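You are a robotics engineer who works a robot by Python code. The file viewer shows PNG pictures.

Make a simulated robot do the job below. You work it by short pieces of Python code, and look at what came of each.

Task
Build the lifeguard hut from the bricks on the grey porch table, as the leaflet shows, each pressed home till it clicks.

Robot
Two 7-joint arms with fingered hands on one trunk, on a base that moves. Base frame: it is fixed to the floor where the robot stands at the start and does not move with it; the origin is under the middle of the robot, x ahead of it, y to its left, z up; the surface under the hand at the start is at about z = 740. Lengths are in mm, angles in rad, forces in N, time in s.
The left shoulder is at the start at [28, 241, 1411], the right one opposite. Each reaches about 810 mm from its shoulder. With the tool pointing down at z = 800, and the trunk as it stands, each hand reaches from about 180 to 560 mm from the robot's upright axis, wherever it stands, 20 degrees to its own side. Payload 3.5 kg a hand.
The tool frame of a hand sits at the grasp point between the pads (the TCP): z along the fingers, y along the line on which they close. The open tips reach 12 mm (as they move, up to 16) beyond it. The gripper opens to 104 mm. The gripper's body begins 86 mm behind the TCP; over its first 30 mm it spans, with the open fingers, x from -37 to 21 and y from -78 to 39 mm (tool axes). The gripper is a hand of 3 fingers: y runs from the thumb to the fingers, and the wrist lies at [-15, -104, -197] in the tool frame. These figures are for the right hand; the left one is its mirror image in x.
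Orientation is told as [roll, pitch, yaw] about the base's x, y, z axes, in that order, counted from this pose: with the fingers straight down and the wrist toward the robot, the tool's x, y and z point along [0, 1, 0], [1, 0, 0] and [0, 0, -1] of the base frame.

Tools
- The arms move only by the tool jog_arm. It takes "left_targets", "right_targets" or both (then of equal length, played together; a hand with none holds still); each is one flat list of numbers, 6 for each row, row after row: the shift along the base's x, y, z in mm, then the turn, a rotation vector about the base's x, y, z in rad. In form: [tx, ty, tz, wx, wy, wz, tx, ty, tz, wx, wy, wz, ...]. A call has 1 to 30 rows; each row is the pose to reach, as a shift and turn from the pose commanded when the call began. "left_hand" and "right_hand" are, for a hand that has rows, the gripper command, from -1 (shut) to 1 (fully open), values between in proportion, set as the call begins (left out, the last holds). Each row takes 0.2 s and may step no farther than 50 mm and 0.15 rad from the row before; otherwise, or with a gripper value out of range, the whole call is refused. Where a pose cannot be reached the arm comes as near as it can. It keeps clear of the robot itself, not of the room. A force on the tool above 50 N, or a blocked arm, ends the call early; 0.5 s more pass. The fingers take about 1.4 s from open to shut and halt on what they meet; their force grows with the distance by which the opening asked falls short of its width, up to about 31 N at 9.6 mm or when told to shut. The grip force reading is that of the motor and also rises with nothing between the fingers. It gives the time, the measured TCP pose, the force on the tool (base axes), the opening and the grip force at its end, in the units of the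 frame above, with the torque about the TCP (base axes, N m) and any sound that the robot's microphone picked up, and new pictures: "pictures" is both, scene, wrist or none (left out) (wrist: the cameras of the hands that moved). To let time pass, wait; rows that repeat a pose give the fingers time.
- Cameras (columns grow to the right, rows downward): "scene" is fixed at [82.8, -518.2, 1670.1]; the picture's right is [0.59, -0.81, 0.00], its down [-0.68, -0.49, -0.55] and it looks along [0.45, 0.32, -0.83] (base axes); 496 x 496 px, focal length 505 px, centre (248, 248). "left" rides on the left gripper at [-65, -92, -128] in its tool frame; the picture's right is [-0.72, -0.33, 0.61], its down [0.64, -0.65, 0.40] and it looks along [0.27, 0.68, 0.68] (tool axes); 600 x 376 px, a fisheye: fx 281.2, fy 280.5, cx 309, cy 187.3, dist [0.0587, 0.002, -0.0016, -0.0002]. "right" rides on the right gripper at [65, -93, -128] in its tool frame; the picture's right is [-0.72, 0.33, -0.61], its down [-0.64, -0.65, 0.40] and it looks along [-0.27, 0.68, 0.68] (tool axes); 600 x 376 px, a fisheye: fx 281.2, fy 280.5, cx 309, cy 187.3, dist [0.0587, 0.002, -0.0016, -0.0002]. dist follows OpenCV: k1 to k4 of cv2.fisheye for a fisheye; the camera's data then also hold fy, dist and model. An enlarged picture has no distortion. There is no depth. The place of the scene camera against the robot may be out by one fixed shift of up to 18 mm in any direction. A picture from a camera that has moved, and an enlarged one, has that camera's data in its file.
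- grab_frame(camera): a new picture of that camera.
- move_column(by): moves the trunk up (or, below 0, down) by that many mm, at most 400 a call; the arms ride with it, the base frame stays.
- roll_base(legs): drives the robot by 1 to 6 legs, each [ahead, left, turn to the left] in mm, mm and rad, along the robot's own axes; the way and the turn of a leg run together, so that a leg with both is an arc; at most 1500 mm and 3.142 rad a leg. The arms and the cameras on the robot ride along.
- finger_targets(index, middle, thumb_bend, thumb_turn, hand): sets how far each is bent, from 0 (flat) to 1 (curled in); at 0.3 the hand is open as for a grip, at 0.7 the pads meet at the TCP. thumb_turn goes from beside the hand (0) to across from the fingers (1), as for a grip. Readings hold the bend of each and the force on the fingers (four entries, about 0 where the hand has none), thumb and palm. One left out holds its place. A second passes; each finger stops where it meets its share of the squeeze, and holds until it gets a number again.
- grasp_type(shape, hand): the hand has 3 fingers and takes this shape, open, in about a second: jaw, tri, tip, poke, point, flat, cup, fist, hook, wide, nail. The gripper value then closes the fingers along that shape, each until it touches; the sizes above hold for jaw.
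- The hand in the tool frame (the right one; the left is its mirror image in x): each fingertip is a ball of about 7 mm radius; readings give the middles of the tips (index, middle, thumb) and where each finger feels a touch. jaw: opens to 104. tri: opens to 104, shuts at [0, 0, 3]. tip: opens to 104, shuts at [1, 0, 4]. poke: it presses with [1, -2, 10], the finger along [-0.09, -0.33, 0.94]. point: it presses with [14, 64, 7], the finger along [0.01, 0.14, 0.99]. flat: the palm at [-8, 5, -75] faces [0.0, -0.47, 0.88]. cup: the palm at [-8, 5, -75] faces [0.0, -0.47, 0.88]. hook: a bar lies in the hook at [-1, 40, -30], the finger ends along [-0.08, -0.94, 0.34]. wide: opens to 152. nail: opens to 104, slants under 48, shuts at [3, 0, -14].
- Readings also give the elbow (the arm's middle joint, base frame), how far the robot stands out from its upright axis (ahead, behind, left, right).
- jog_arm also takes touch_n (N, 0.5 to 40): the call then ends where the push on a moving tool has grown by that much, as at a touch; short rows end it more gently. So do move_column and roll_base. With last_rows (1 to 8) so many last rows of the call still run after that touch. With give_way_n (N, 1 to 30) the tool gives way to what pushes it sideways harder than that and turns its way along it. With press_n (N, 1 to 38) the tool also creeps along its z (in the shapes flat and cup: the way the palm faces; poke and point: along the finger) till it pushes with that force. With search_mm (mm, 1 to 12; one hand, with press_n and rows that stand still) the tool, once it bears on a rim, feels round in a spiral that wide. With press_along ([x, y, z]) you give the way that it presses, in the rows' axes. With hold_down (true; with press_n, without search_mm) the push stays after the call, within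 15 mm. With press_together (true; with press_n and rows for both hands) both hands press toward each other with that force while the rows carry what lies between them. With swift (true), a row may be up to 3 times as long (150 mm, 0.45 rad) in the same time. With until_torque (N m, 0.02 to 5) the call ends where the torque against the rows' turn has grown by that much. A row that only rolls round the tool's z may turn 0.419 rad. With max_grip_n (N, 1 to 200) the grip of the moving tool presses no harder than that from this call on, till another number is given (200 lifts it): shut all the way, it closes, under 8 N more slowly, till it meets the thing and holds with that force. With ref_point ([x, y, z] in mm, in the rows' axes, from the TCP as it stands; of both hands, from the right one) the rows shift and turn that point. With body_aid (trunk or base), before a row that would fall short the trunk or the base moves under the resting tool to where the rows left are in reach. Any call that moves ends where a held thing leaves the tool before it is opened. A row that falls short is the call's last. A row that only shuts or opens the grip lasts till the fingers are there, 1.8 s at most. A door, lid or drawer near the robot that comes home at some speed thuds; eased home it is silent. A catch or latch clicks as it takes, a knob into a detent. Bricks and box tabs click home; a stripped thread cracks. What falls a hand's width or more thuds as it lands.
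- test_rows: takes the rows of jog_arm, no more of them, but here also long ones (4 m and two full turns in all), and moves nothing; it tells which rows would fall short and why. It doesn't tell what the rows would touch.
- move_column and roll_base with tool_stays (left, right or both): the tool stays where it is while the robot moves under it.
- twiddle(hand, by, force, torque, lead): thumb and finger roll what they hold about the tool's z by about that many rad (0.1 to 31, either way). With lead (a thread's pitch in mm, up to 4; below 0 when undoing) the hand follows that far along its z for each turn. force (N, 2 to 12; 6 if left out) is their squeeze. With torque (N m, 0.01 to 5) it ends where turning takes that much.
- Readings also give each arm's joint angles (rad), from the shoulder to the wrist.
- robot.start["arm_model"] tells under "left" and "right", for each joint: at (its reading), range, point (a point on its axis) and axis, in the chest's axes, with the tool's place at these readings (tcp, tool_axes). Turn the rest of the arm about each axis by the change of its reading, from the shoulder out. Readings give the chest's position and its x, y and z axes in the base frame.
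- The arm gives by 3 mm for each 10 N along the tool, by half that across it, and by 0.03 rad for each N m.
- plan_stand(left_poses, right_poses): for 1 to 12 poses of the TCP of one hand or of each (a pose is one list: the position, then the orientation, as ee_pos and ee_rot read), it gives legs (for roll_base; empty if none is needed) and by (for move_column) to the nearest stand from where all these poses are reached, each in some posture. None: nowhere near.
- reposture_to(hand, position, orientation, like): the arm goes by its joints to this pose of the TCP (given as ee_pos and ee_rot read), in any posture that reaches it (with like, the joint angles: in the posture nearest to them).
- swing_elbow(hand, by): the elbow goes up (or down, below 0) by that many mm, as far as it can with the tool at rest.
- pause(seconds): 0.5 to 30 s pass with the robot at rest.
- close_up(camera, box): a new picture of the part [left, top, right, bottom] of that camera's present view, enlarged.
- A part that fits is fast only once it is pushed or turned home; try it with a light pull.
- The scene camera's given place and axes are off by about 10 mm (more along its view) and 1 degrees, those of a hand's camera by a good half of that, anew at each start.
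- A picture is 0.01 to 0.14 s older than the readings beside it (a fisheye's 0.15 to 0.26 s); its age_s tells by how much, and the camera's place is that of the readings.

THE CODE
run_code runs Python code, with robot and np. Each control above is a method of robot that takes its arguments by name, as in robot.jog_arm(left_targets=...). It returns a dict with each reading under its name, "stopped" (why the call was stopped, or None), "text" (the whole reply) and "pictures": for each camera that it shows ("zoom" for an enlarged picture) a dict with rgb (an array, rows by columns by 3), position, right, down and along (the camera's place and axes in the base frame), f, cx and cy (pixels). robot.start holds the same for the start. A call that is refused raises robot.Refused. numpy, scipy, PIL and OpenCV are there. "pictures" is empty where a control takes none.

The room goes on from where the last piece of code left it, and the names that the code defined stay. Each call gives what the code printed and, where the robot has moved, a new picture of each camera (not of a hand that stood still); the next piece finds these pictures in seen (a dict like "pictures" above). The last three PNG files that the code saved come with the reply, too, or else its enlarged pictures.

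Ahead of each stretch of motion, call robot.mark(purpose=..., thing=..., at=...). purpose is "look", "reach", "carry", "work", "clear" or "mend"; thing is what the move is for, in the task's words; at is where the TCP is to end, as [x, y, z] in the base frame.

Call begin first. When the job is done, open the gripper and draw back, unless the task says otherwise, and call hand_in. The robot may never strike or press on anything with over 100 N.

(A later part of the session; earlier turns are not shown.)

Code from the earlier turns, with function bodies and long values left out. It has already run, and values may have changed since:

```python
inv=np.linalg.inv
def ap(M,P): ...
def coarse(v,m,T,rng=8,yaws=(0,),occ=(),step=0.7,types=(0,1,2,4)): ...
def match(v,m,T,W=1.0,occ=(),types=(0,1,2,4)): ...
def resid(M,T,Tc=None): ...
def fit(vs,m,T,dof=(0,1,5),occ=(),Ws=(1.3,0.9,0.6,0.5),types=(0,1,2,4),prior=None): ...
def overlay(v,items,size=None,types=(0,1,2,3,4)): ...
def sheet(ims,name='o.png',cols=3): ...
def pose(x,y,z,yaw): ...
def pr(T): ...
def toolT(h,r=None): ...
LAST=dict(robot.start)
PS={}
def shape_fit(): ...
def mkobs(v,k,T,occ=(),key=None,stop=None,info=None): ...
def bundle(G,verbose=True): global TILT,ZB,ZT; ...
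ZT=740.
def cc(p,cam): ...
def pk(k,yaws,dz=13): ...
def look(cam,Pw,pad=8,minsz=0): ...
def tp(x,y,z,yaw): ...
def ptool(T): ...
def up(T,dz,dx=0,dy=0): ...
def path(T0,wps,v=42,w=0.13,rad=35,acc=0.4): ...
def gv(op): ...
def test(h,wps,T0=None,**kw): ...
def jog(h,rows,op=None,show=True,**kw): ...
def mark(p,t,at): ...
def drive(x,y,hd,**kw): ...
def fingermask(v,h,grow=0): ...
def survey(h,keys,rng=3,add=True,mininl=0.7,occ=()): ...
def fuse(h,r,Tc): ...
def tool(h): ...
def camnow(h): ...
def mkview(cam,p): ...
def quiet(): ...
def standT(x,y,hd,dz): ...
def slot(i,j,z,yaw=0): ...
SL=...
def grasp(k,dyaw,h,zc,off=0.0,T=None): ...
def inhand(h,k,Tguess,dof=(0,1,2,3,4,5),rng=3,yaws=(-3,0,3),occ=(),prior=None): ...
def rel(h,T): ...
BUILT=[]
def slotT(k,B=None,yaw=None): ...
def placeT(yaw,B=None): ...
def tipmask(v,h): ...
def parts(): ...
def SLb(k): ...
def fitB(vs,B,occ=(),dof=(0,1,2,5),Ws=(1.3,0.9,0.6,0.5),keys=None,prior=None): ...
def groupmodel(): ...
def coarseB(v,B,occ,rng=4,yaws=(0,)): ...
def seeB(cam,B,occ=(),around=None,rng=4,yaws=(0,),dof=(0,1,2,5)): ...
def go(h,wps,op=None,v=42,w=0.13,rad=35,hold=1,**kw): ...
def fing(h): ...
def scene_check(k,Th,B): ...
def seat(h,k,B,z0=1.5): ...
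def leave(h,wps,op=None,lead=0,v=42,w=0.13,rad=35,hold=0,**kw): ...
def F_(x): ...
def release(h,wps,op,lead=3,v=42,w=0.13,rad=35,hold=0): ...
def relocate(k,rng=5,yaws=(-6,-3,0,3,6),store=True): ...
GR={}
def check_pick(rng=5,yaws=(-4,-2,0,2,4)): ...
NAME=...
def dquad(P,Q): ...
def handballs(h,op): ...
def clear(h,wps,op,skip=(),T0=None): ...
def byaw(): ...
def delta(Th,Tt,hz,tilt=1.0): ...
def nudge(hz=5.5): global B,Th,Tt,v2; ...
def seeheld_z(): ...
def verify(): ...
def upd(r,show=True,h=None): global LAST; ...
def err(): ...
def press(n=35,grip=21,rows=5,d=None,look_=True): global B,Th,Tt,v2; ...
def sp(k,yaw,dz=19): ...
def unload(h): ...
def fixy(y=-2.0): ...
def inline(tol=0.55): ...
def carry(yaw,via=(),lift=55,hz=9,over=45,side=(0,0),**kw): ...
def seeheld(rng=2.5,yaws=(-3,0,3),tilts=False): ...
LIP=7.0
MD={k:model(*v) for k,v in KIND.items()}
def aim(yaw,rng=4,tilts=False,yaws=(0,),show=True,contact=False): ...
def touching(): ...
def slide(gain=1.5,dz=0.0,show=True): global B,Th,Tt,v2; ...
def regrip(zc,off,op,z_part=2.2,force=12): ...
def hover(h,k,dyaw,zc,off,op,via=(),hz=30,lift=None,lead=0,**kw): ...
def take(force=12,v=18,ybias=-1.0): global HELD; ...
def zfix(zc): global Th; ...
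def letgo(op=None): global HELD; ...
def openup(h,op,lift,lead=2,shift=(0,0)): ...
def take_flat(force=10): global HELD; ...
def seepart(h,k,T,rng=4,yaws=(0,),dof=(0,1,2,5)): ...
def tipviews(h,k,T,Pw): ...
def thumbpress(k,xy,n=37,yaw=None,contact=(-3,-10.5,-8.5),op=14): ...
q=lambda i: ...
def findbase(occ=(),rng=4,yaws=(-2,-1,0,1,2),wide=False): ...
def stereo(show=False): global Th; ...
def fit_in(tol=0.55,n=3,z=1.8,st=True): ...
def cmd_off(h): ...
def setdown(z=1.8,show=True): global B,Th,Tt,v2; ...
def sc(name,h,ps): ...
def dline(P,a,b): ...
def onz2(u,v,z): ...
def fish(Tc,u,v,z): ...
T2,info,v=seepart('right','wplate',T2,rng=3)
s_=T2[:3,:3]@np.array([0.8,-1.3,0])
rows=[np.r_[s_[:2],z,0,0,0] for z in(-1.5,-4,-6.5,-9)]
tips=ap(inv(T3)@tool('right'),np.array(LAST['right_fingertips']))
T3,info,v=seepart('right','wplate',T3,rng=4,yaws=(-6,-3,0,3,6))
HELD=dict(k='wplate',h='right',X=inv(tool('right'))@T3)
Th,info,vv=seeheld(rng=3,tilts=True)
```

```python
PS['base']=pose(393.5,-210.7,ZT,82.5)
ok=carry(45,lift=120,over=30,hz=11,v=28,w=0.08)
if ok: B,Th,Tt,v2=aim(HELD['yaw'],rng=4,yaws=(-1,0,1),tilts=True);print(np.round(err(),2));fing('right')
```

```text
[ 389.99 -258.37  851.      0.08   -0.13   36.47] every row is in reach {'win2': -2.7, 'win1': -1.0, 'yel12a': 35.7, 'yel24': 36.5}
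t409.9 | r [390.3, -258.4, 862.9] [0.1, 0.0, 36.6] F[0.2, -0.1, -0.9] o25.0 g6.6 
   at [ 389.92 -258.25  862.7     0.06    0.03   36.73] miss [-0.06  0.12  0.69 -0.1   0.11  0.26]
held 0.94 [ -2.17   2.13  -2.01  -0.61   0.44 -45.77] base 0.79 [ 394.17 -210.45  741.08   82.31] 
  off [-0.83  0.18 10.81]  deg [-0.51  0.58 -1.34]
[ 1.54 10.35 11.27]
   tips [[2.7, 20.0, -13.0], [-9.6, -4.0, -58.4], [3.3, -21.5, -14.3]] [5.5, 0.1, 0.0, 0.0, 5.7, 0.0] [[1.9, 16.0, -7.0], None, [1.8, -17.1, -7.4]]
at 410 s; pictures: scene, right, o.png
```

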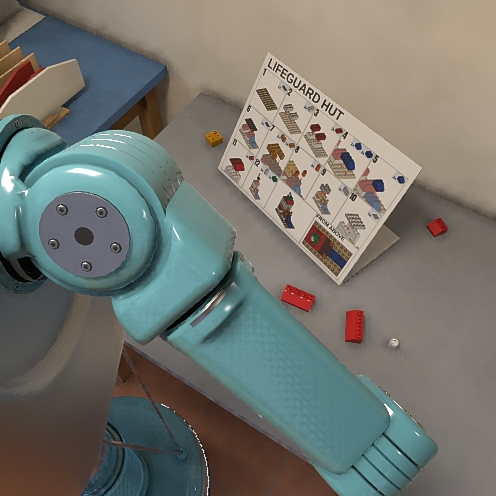

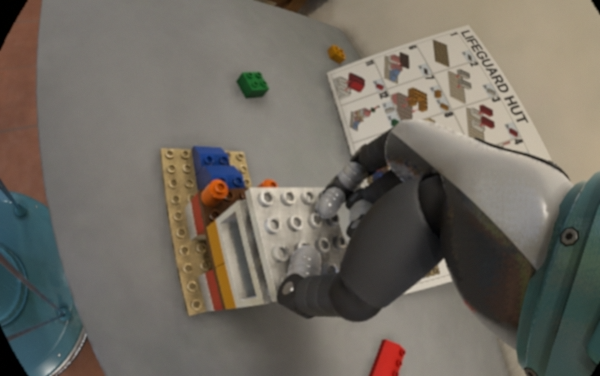

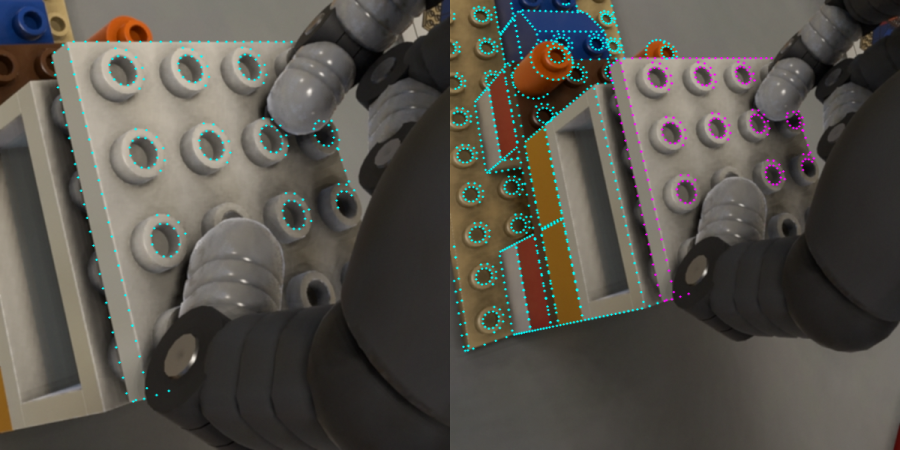

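```python
setdown(z=2.2);fing('right')
```

```text
t411.0 | r [391.6, -260.6, 854.8] [0.1, -0.9, 38.2] F[-0.8, -0.1, 1.2] o25.1 g5.9 
held 0.92 [ -2.32   2.28  -1.75  -0.61   0.65 -46.02] base 0.76 [ 394.42 -211.28  741.22   82.28] 
  off [ 0.17 -0.41  3.18]  deg [ 0.14  0.11 -0.12]
  worst stud, lowest, highest [0.52 3.08 3.29]
   tips [[2.7, 20.0, -13.0], [-9.6, -4.0, -58.4], [3.3, -21.5, -14.3]] [6.3, 0.0, 0.1, 0.1, 7.3, 0.1] [[1.9, 15.5, -7.4], None, [2.2, -16.2, -6.2]]
at 411 s; pictures: scene, right, o.png
```

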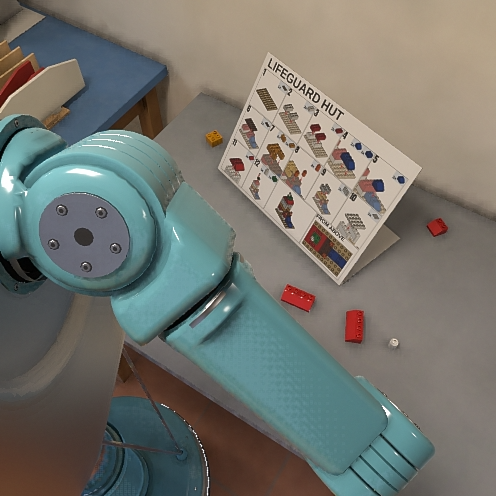

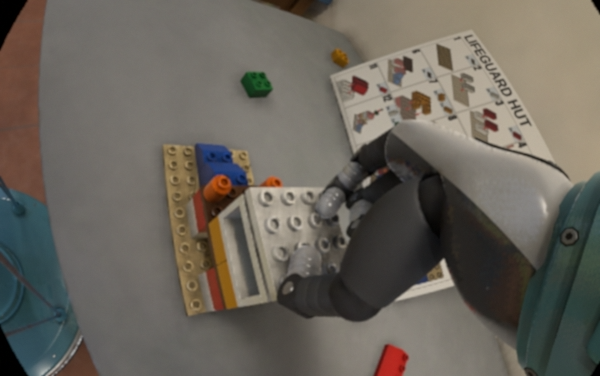

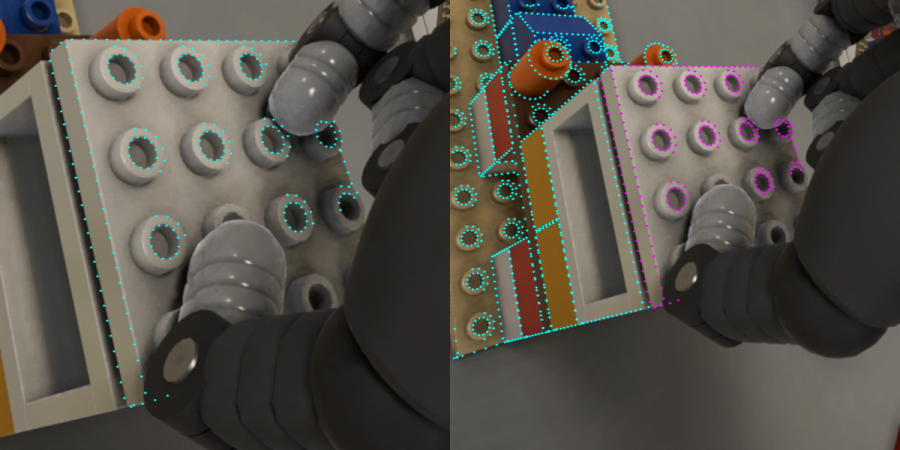

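```python
ok=press(35,6.5,d=[-0.6,-0.4,0,0,0,0],rows=6);print(ok)
```

```text
t412.4 | r [390.4, -259.9, 850.8] [0.2, -0.6, 38.2] F[-3.3, -6.8, 33.8] o27.4 g6.2 [('heard', 'click')]
   tips [[1.4, 20.8, -14.1], [-9.6, -4.0, -58.4], [3.8, -21.6, -15.8]] [15.1, 0.0, 0.0, 0.0, 46.0, 0.0] [[2.5, 19.9, -9.4], None, [2.7, -25.2, -9.2]]
held 0.94 [ -2.15   2.42  -0.23  -0.16   0.25 -46.14] base 0.76 [ 393.73 -211.38  741.22   82.29] 
  off [ 0.08 -0.14  0.12]  deg [ 0.34  0.06 -0.2 ]
worst stud, lowest, highest [ 0.28 -0.06  0.31]
True
at 412 s; pictures: scene, right, 1260_zoom.png, 1261_zoom.png, 1262_zoom.png
```

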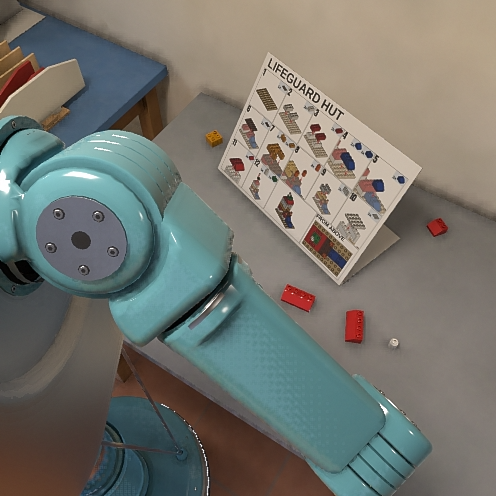

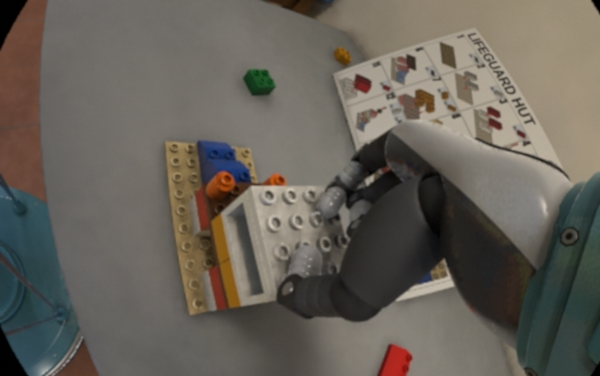

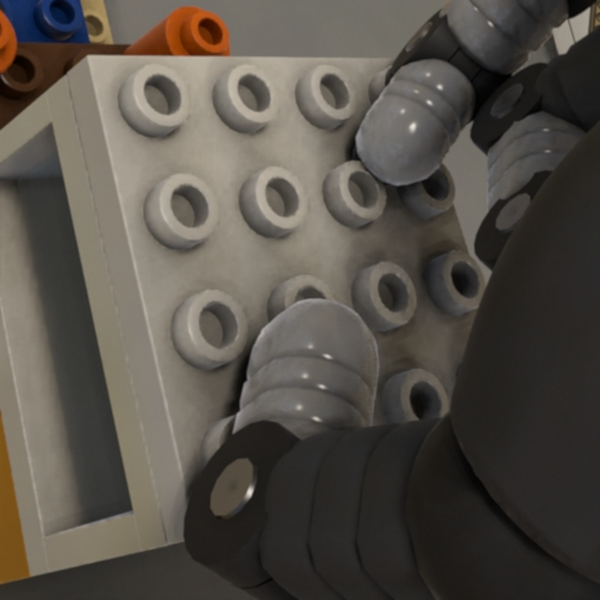

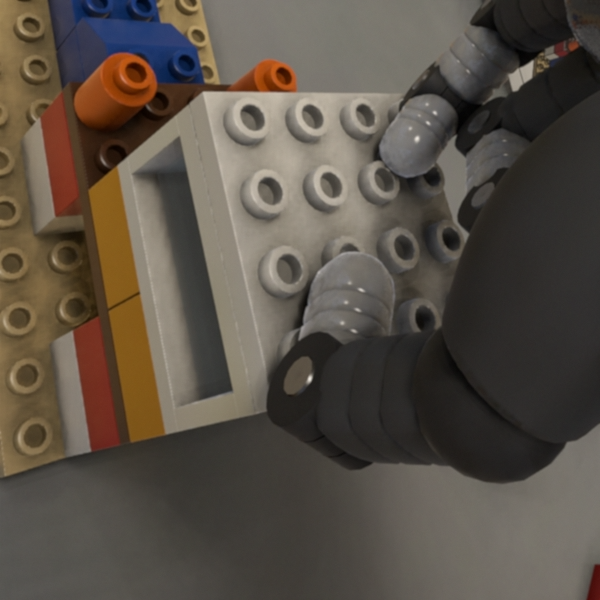

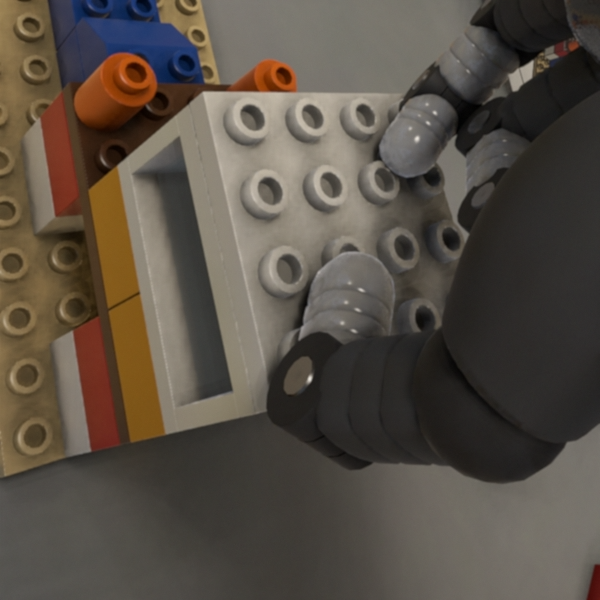

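```python
PS['base']=pose(B[0,3],B[1,3],ZT,pr(B)[5])
F_z=np.array(LAST['right_wrist_force']);u=np.r_[F_z*[.15,.15,.36],0,0,0]
mark('clear',NAME['wplate'],up(tool('right'),35));jog('right',[u*0.6,u],max_grip_n=5);fing('right')
```

```text
t413.3 | r [391.6, -259.9, 851.0] [0.2, -0.7, 38.1] F[0.1, 1.3, 5.8] o26.0 g5.4 
   tips [[2.2, 19.6, -12.6], [-9.6, -4.0, -58.4], [3.3, -21.9, -14.6]] [7.4, 0.0, 0.0, 0.0, 10.3, 0.0] [[2.3, 15.8, -8.5], None, [2.8, -20.0, -7.9]]
at 413 s; pictures: scene
```

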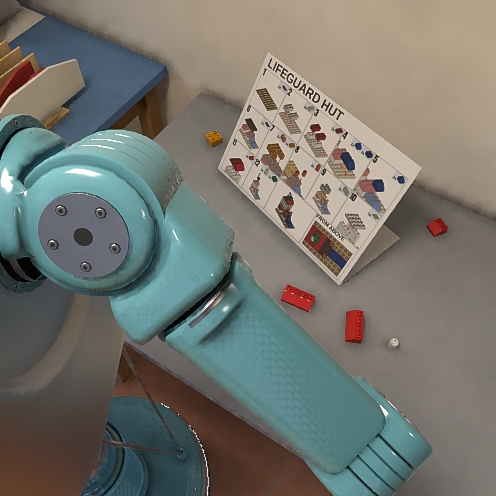

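```python
BUILT.append('wplate');HELD=None
jog('right',[[0,0,2,0,0,0],[0,0,3,0,0,0],[0,0,3.5,0,0,0],[0,0,4,0,0,0]],op=31);fing('right')
if max(LAST['right_finger forces'])<1.5:
    c=tool('right');rows=path(c,[up(c,30)],v=18,acc=0.4);jog('right',np.r_[rows,rows[-1:],rows[-1:]])
    Br,inl,v=seeB('right',PS['base'],rng=4,yaws=(-1,0,1));print(pr(Br),{k:round(a/max(b,1),2) for k,(a,b) in inl.items()})
    T2,info,_=fit([v],MD['wplate'],Br@SL['wplate'],dof=(2,3,4));print(np.round(pr(inv(Br@SL['wplate'])@T2),2),info)
    sheet([overlay(v,[],600),overlay(v,[(MD[p],Br@SLb(p)) for p in parts()],600)])
    g=grasp('rs1',90,'right',13,-3.5);print(ptool(g),LIP)
    print(test('right',[tp(470,-290,890,-20),tp(510,-325,850,-70),up(g,30),g]))
    g=grasp('rs2',-90,'right',13,-0.5);print(ptool(g));print(test('right',[tp(470,-350,890,30),up(g,50),g]).split('\n')[0])
    for dy in(0,90):
        g=grasp('green',dy,'right',15,0);print(ptool(g));print(test('right',[tp(450,-150,900,ptool(g)[5]*0.6+15),up(g,50),g])[:400])
```

```text
t414.6 | r [392.1, -260.3, 851.7] [0.1, -0.8, 38.0] F[0.6, 0.4, -0.2] o31.6 g0.1 
   tips [[2.1, 22.9, -13.7], [-8.6, -3.9, -49.1], [1.5, -23.3, -15.4]] [0.0, 0.1, 0.0, 0.0, 0.0, 0.1] None
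t415.9 | r [390.4, -261.3, 883.1] [0.1, -0.8, 38.0] F[-1.0, 0.2, -0.2] o31.8 g0.0 
[ 394.79 -213.19  740.43    0.      0.     82.01] {'base': 0.85, 'white1': 0.69, 'white2': 0.85, 'red1': 0.46, 'red2': 0.85, 'blue22': 0.47, 'bslope1': 0.63, 'bslope2': 0.77, 'brown': 0.82, 'yel12b': 0.88, 'yel24': 1.0, 'or2': 0.72, 'or1': 0.45, 'win1': 0.95, 'wplate': 0.96}
[-0.   -0.   -0.04  0.3  -0.39 -0.  ] {'n': 276, 'nvis': 279, 'inl': 0.97, 'med': 0.058}
[ 519.57 -325.45  753.31    0.05   -0.01  -80.91] 7.0
every row is in reach
right fingertips at the last pose, as now bent (base frame): [[525.0, -349.0, 767.0], [510.0, -324.0, 800.0], [518.0, -302.0, 768.0]]
[ 529.28 -450.12  753.32   -0.03   -0.05   26.69]
every row is in reach
[501.94 -35.57 755.29  -0.01  -0.05   9.65]
every row is in reach
right fingertips at the last pose, as now bent (base frame): [[525.0, -31.0, 769.0], [500.0, -46.0, 802.0], [478.0, -38.0, 770.0]]
[501.94 -35.57 755.29  -0.05   0.01  99.65]
right hand would fall short: row 11, 12 (row 11: the arm is stretched; short by 6.0 mm and 0.0 rad; the last pose is in reach with the trunk moved by -100.0 mm; with body_aid the robot looks for a place from which the rows are in reach)
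right fingertips at the last pose, as now bent (base frame): [[497.0, -14.0, 769.0], [512.0, -39.0, 802.0], [504.0, -60.0, 770.0]]
at 416 s; pictures: scene, right, o.png
```

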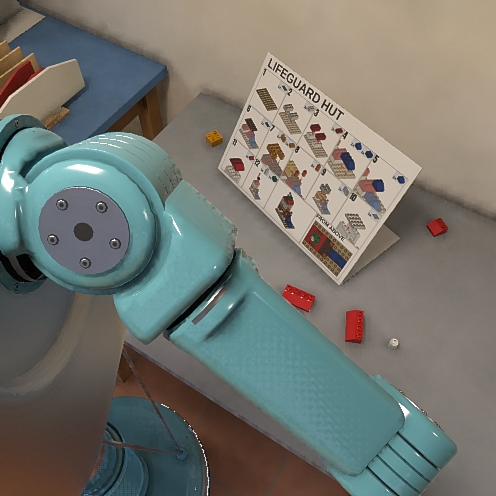

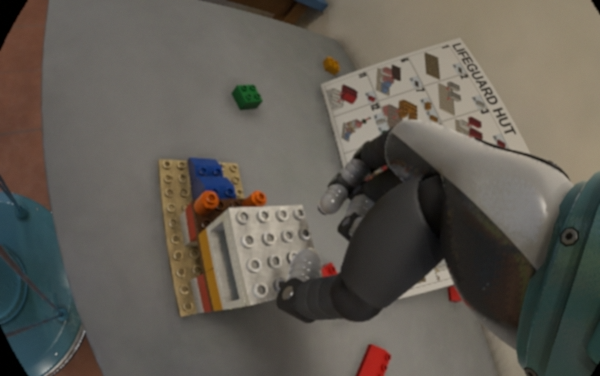

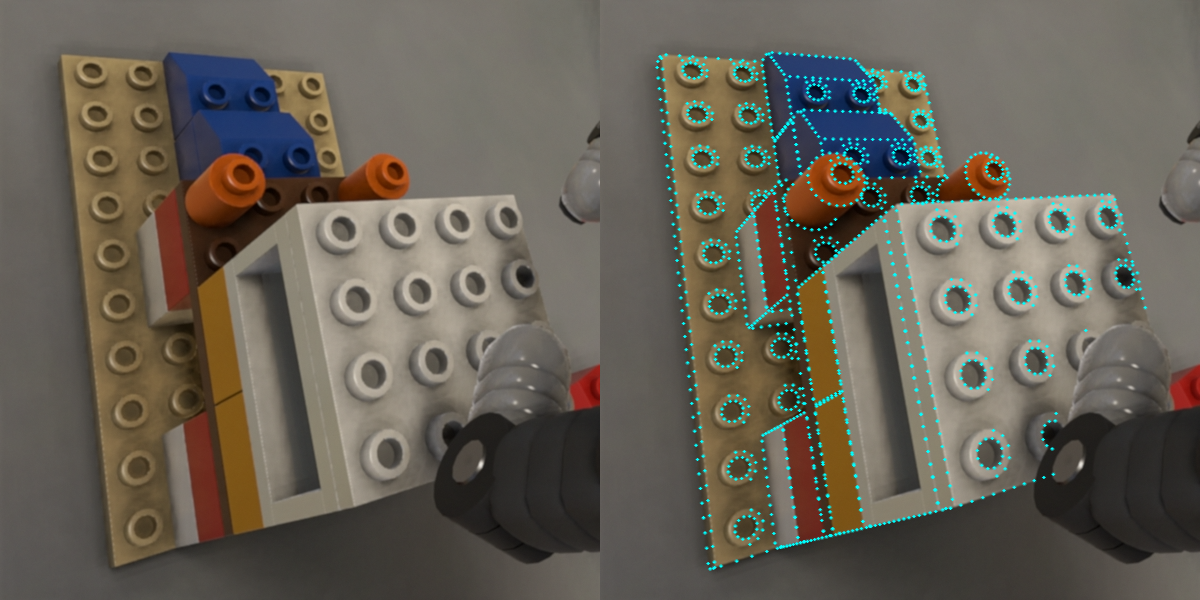

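```python
PS['base']=pose(Br[0,3],Br[1,3],ZT,pr(Br)[5])
mark('reach',NAME['rs1'],grasp('rs1',90,'right',14,-2.5))
upd(robot.grasp_type(shape='jaw',hand='right'),h='right');GR.clear()
ok=hover('right','rs1',90,14,-2.5,82,via=[tp(465,-295,888,-15),tp(512,-322,850,-60)],hz=26)
if ok: check_pick();print(LAST['right_joint angles'],LAST['right_elbow'])
```

```text
t416.8 | r [390.5, -261.1, 883.0] [0.1, -0.8, 38.0] F[0.1, 0.1, -0.1] o96.4 g0.0 
[ 518.58 -325.61  754.31    0.05   -0.01  -80.91] every row is in reach {'wplate': 11.6, 'win2': 17.7, 'win1': 19.1, 'rs2': 37.1}
t421.4 | r [517.8, -326.1, 781.2] [0.3, -0.1, -81.0] F[-0.2, -0.7, 0.1] o81.7 g0.0 
   miss [-0.51 -0.74  1.06]
hand rs1 [ 0.91  3.71 -0.35  0.04] {'n': 208, 'nvis': 209, 'inl': 0.88, 'med': 0.065}
scene rs1 [ 0.06  0.01 -0.04] 0.98
[0.124, 0.216, -0.056, 1.077, -0.368, -1.454, 2.087] [270.1, -340.1, 1106.7]
at 421 s; pictures: scene, right, o.png
```

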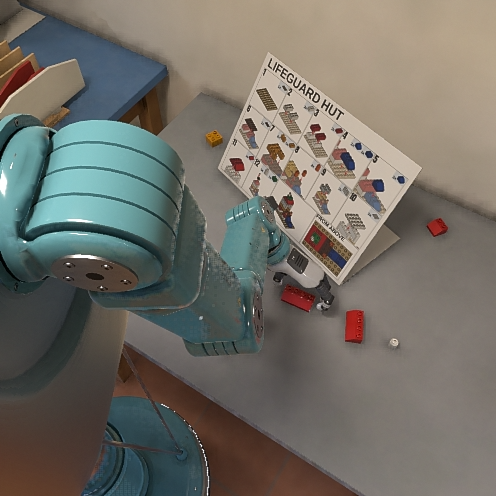

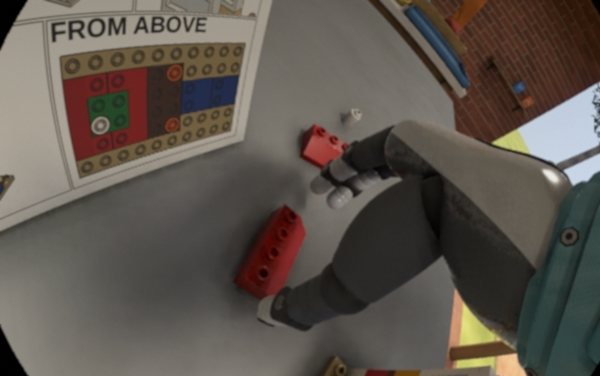

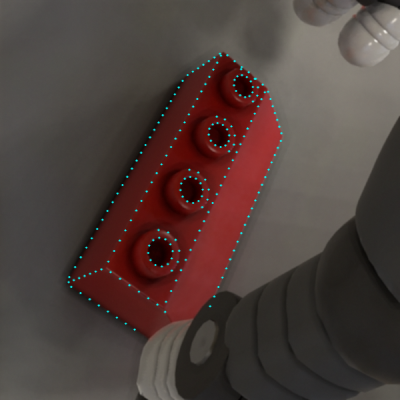

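```python
vv,Th=take(12,ybias=-1.0)
sheet([overlay(vv,[(MD['rs1'],Th)],600)])
```

```text
t422.6 | r [520.5, -325.2, 756.5] [0.2, 0.0, -80.9] F[-0.9, -0.2, -0.2] o81.7 g0.0 
   z by picture 741.03
   last correction [-1.71  1.4  -1.64] 0.96
t424.1 | r [519.5, -323.6, 753.1] [0.2, 0.0, -80.9] F[-0.3, -0.7, 0.5] o60.1 g11.7 
   tips [[7.0, 35.7, 4.0], [-10.9, 36.9, 4.2], [-0.5, -36.8, 2.1]] [6.2, 3.1, 0.1, 0.0, 9.4, 0.0] [[6.0, 31.1, 4.1], [-10.8, 31.8, 3.5], [-0.1, -32.0, 3.4]]
in hand [ -2.5   -2.64 -12.36   0.16  -0.55 -89.82] {'n': 187, 'nvis': 187, 'inl': 0.95, 'med': 0.058} z over table 12.9
at 424 s; pictures: scene, right, o.png
```

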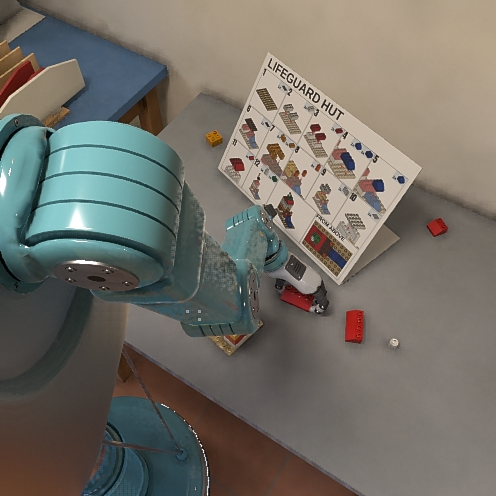

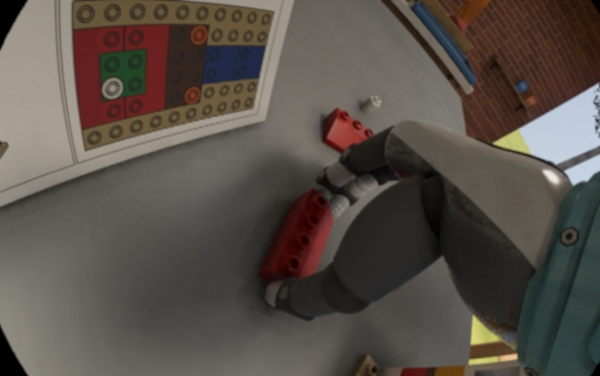

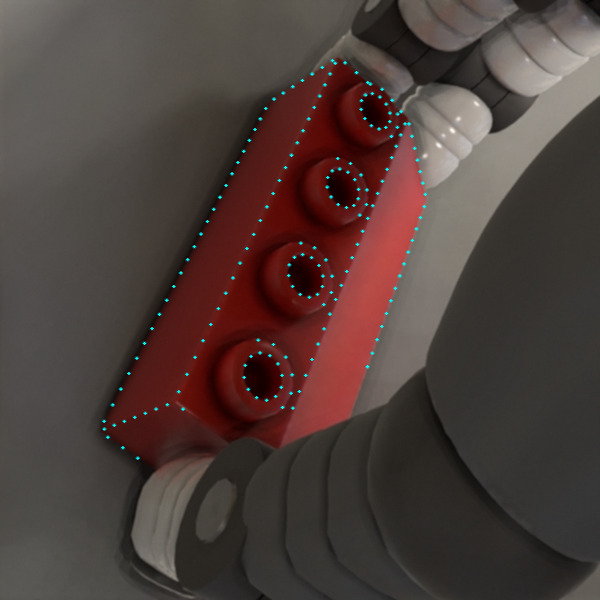

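```python
HELD['yaw']=byaw();t0=placeT(HELD['yaw']);c=tool('right')
wps=[up(c,60),tp(490,-310,890,-45),up(t0,30),up(t0,10)]
tx=test('right',wps+[t0]).split('\n')[0];cl=clear('right',wps,64);print(ptool(t0),tx,cl)
if tx.startswith('every') and cl['wplate']>2:
    mark('carry',NAME['rs1'],t0);go('right',wps,hold=2,rad=35,v=36,w=0.11)
    B,Th,Tt,v2=aim(HELD['yaw'],rng=4,yaws=(-1,0,1));print(np.round(err(),2));stereo()
```

```text
[ 388.76 -274.43  867.77    0.55    0.17   -8.17] every row is in reach {'wplate': 5.8, 'win1': 12.2, 'win2': 12.2, 'rs2': 47.7}
t427.6 | r [386.6, -273.8, 878.6] [0.3, 0.2, -8.0] F[0.2, 0.0, -0.4] o57.2 g11.6 
   at [ 387.19 -274.05  879.21    0.22    0.28   -7.96] miss [-1.57  0.37  1.44 -0.31  0.16  0.21]
held 0.92 [ -2.54  -2.51 -12.29  -0.3   -0.45 -90.4 ] base 0.85 [ 393.31 -212.77  740.56   82.13] 
  off [-0.26  0.03 11.16]  deg [-0.15  0.61 -0.48]
[ 0.39 10.89 11.44]
   scene sees too little of the model 0.31
at 428 s; pictures: scene, right, o.png
```

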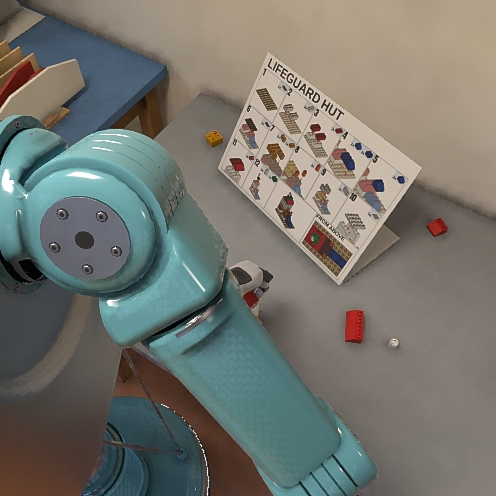

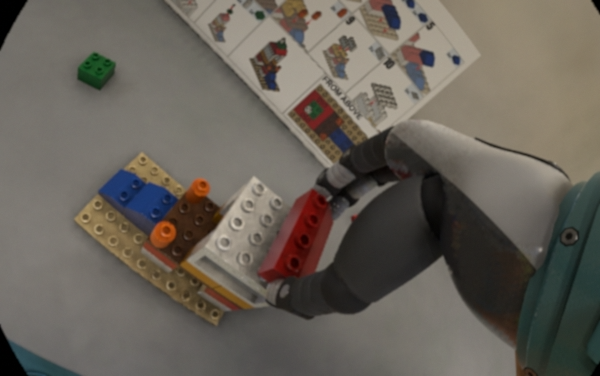

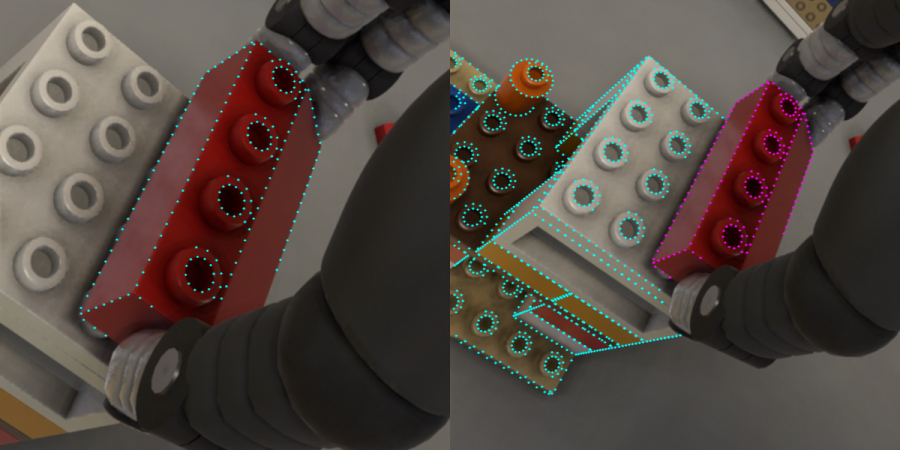

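```python
setdown(z=2.0);fing('right')
```

```text
t428.7 | r [388.0, -272.8, 872.2] [0.6, -0.2, -8.1] F[0.4, -1.5, 4.9] o57.2 g11.5 
held 0.93 [ -2.42  -2.59 -12.32  -0.22  -0.44 -90.25] base 0.85 [ 393.87 -211.85  740.69   81.87] 
  off [ 0.19 -0.3   3.22] raw [ 0.21 -0.32  3.19] deg [ 0.14  0.05 -0.14]
  worst stud, lowest, highest [0.41 3.17 3.27]
   tips [[4.6, 34.9, 3.7], [-11.3, 35.8, 4.1], [0.7, -37.9, 2.2]] [7.6, 4.2, 0.0, 0.0, 11.3, 0.0] [[5.5, 30.7, 3.3], [-10.9, 31.3, 4.6], [0.4, -33.4, 2.9]]
at 429 s; pictures: scene, right, o.png
```

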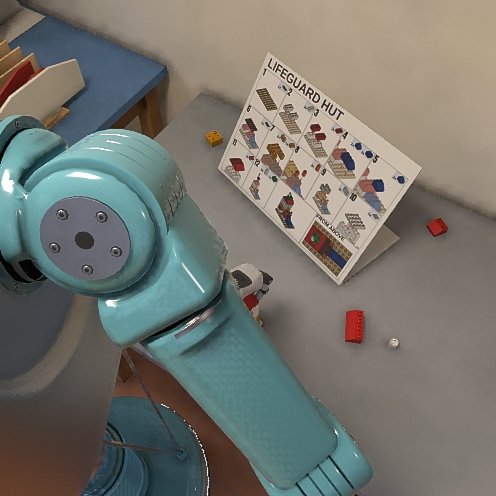

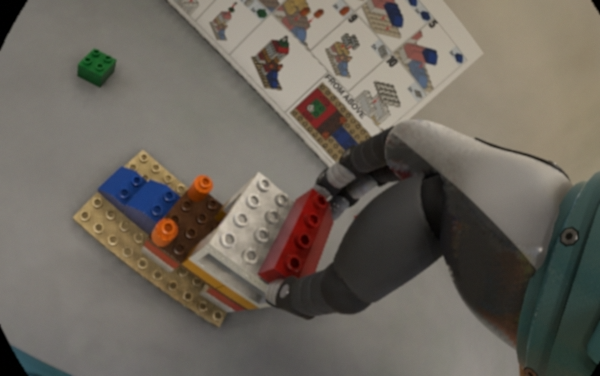

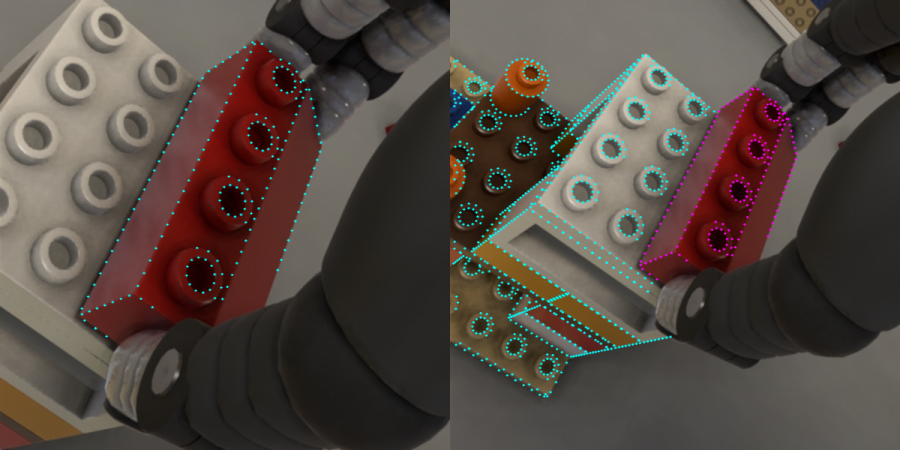

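```python
ok=press(34,22,d=[-0.5,-0.4,0,0,0,0],rows=5);print(ok)
```

```text
t430.0 | r [389.6, -273.1, 863.8] [0.9, -0.7, -8.1] F[-2.4, -3.7, 30.4] o54.4 g22.0 [('heard', 'click')]
   tips [[6.7, 34.3, 4.1], [-12.0, 34.6, 3.7], [-1.2, -37.6, 2.6]] [14.3, 8.5, 0.1, 0.0, 24.4, 0.0] [[4.7, 30.0, 4.7], [-11.9, 30.9, 3.3], [-1.3, -33.2, 3.4]]
held 0.95 [ -2.98  -3.33  -9.39  -0.67  -0.6  -90.05] base 0.86 [ 394.67 -212.03  740.49   81.91] 
  off [ 0.13 -0.25 -0.34]  deg [ 0.27 -0.07  0.01]
worst stud, lowest, highest [ 0.28 -0.39 -0.28]
True
at 430 s; pictures: scene, right, 1305_zoom.png, 1306_zoom.png, 1307_zoom.png
```

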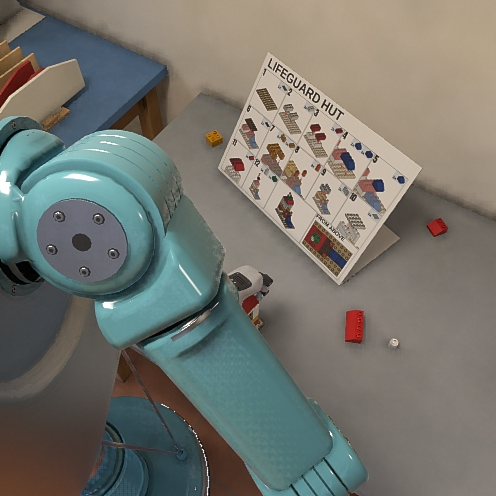

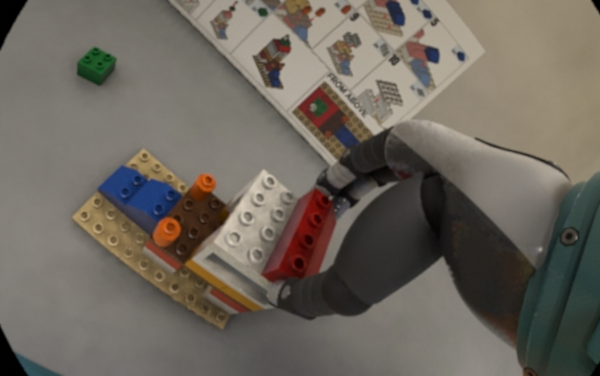

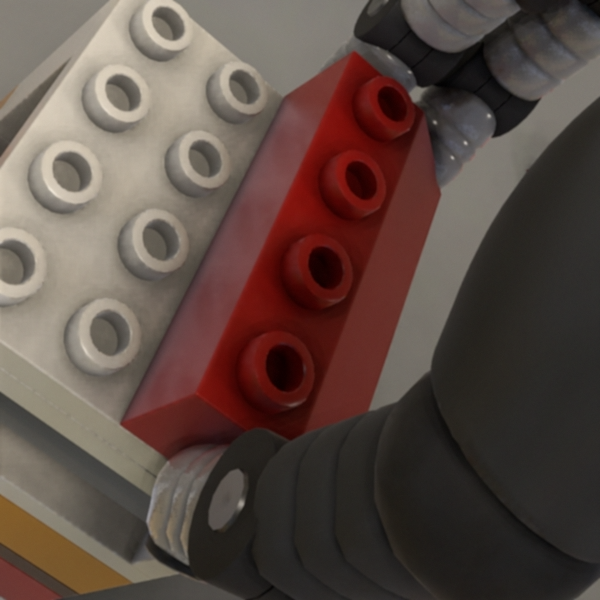

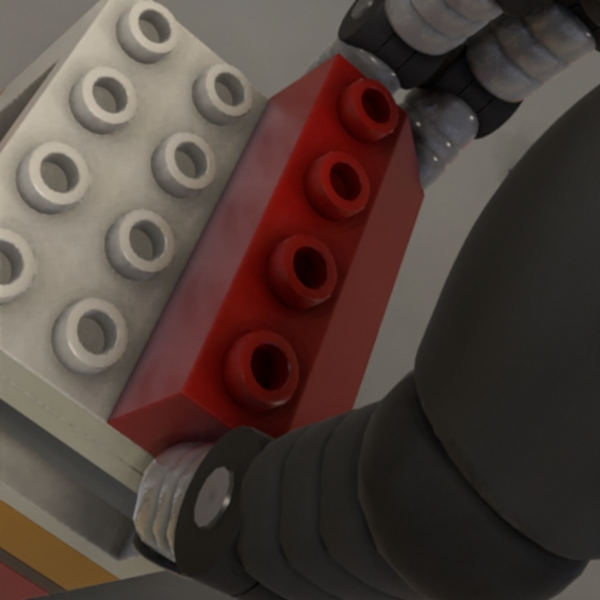

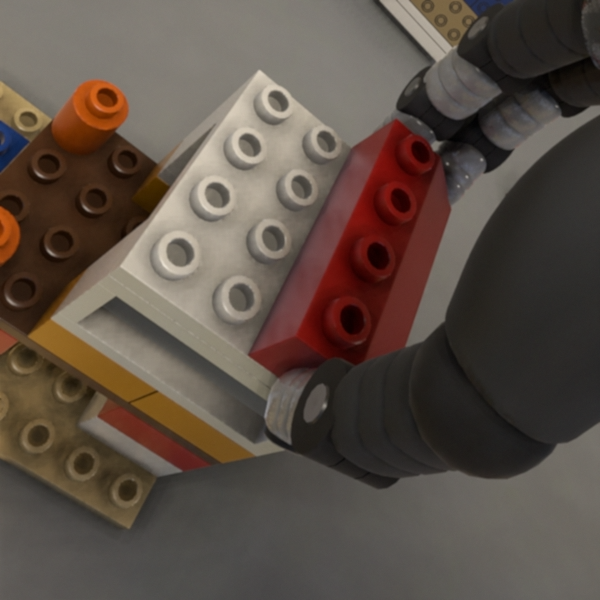

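```python
PS['base']=pose(B[0,3],B[1,3],ZT,pr(B)[5])
letgo();openup('right',82,32)
GR.clear();ok=hover('right','rs2',-90,14.5,-0.5,82,via=[tp(450,-365,895,10)],hz=26)
if ok: check_pick()
```

```text
t430.8 | r [387.1, -274.4, 867.8] [0.6, -0.3, -8.0] F[-0.2, -1.7, -0.7] o55.6 g13.3 
t433.3 | r [387.5, -274.9, 900.3] [0.6, -0.3, -8.0] F[-0.3, 0.5, 0.3] o81.2 g0.0 
[ 529.28 -450.12  754.82   -0.03   -0.05   26.69] every row is in reach {'rs1': 10.7, 'wplate': 29.5, 'win1': 35.8, 'win2': 40.5}
t435.6 | r [527.8, -452.6, 779.4] [0.2, -0.1, 26.8] F[-0.4, 0.1, -0.2] o81.2 g0.1 
   miss [-1.68 -2.21 -0.9 ]
hand rs2 [ 1.22  0.35 -0.2  -0.12] {'n': 204, 'nvis': 211, 'inl': 0.94, 'med': 0.059}
scene rs2 [ 2.2   1.72 -5.1 ] 0.13
at 436 s; pictures: scene, right, o.png
```

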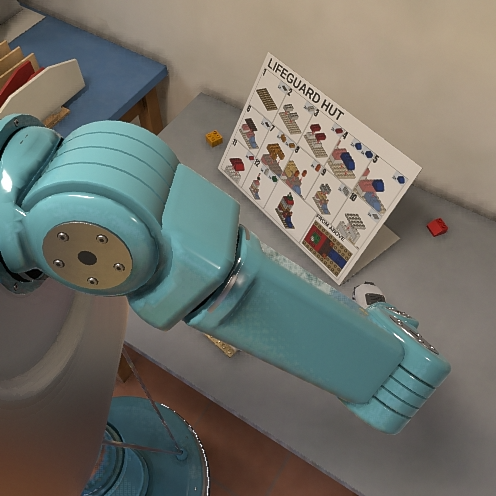

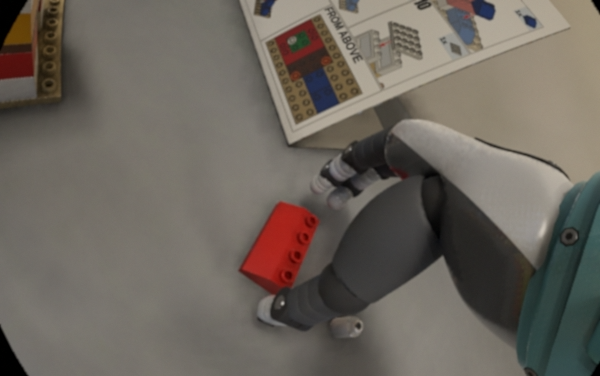

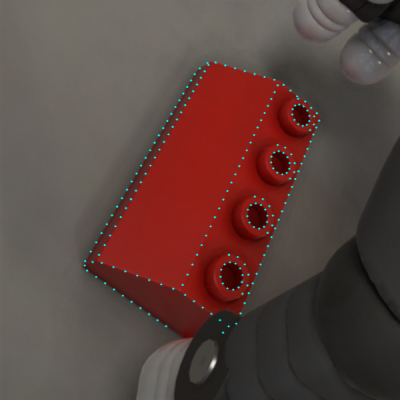

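```python
vv,Th=take(12,ybias=-2.5)
sheet([overlay(vv,[(MD['rs2'],Th)],600)])
```

```text
t436.8 | r [531.1, -447.6, 755.0] [-0.2, 0.3, 26.8] F[0.2, 0.9, 0.5] o81.2 g0.0 
   z by picture 740.69
   last correction [ 1.44 -1.17 -0.49] 0.93
t438.2 | r [533.5, -448.2, 755.4] [-0.3, 0.2, 26.8] F[0.2, -0.4, 0.7] o59.6 g12.2 
   tips [[5.3, 36.5, 3.1], [-10.2, 36.9, 3.4], [0.0, -36.6, 2.6]] [6.0, 3.3, 0.0, 0.0, 9.2, 0.0] [[6.2, 31.8, 4.2], [-10.6, 31.8, 4.8], [0.3, -32.0, 2.1]]
in hand [ -2.74   0.41 -15.1   -0.12  -0.58  89.99] {'n': 161, 'nvis': 162, 'inl': 0.96, 'med': 0.058} z over table 15.4
at 438 s; pictures: scene, right, o.png
```

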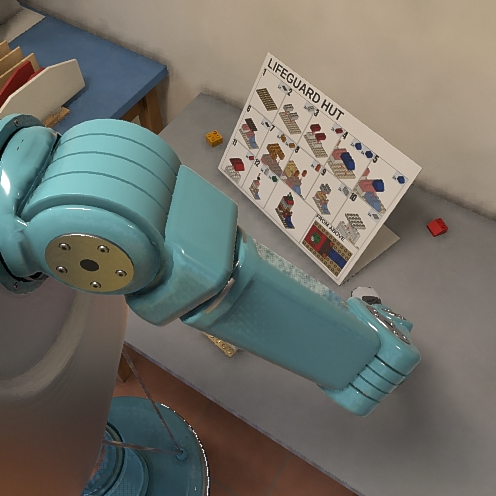

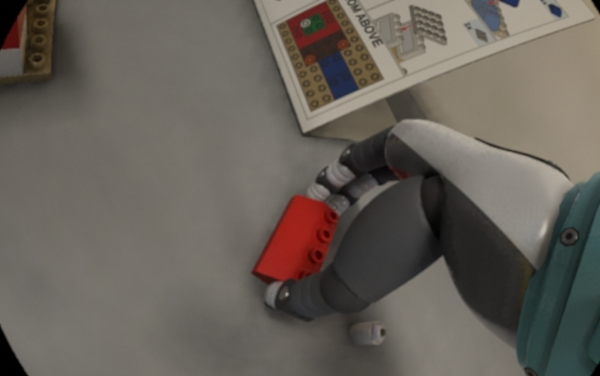

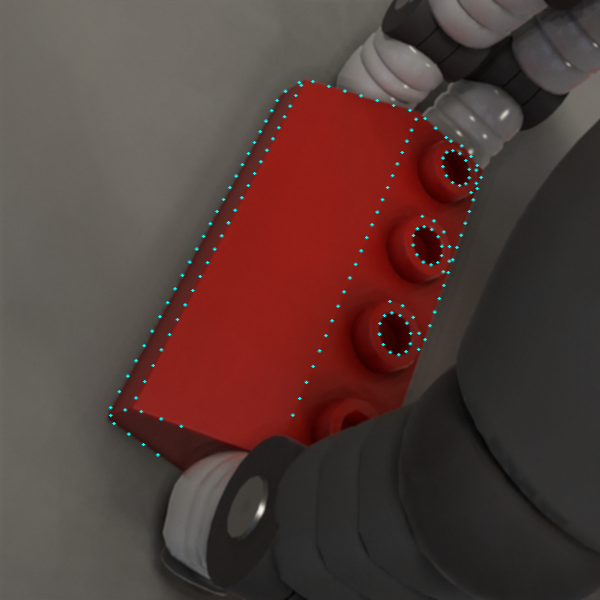

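```python
ok=carry(0,lift=150,over=42,hz=9,side=(4,0),v=38,w=0.11)
if ok: B,Th,Tt,v2=aim(HELD['yaw'],rng=4,yaws=(-1,0,1));print(np.round(err(),2))
```

```text
[ 392.87 -244.35  870.49   -0.58    0.12   -8.08] every row is in reach {'rs1': 4.5, 'wplate': 4.8, 'win1': 11.2, 'win2': 11.2}
t441.6 | r [396.6, -239.0, 877.9] [-0.4, -0.1, -7.9] F[0.2, 0.6, -0.4] o56.6 g11.8 
   at [ 395.66 -239.52  877.55   -0.38   -0.05   -7.94] miss [ 2.23  0.87 -1.94  0.17 -0.2   0.14]
held 0.94 [ -2.55   0.07 -14.3    0.2   -0.83  90.03] base 0.80 [ 392.17 -214.67  740.6    82.43] 
  off [5.19 7.2  7.45]  deg [ 0.46  0.09 -0.33]
[9.02 7.33 7.58]
at 442 s; pictures: scene, right, o.png
```

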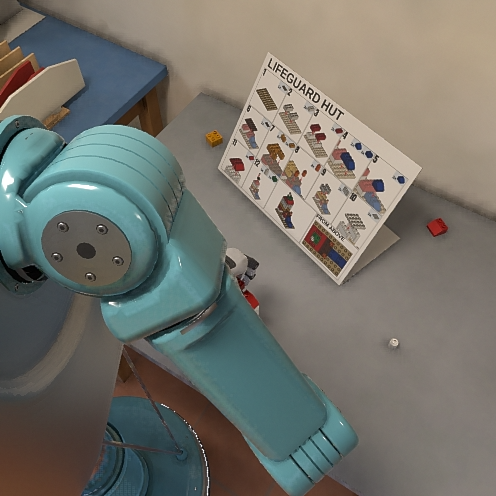

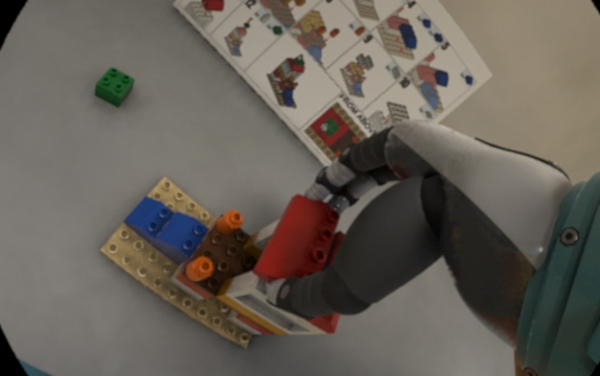

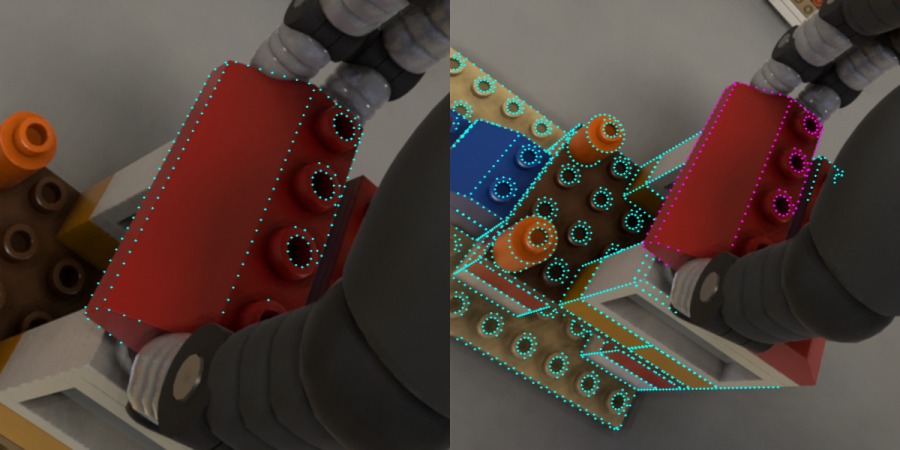

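```python
d=delta(Th,Tt,6.2);d[:3]+=B[:3,0]*1.0
jog('right',[d*0.5,d,d,d]);B,Th,Tt,v2=aim(HELD['yaw'],rng=3,yaws=(-1,0,1));print(np.round(err(),2))
```

```text
t442.4 | r [390.4, -243.8, 877.4] [-0.7, -0.1, -7.9] F[-0.6, 0.4, 0.3] o56.6 g12.1 
held 0.94 [ -2.73   0.08 -14.13   0.26  -0.62  90.14] base 0.71 [ 391.36 -213.    740.77   82.36] 
  off [1.23 0.45 7.66]  deg [-0.13  0.15 -0.12]
[1.35 7.59 7.74]
at 442 s; pictures: scene, right, o.png
```

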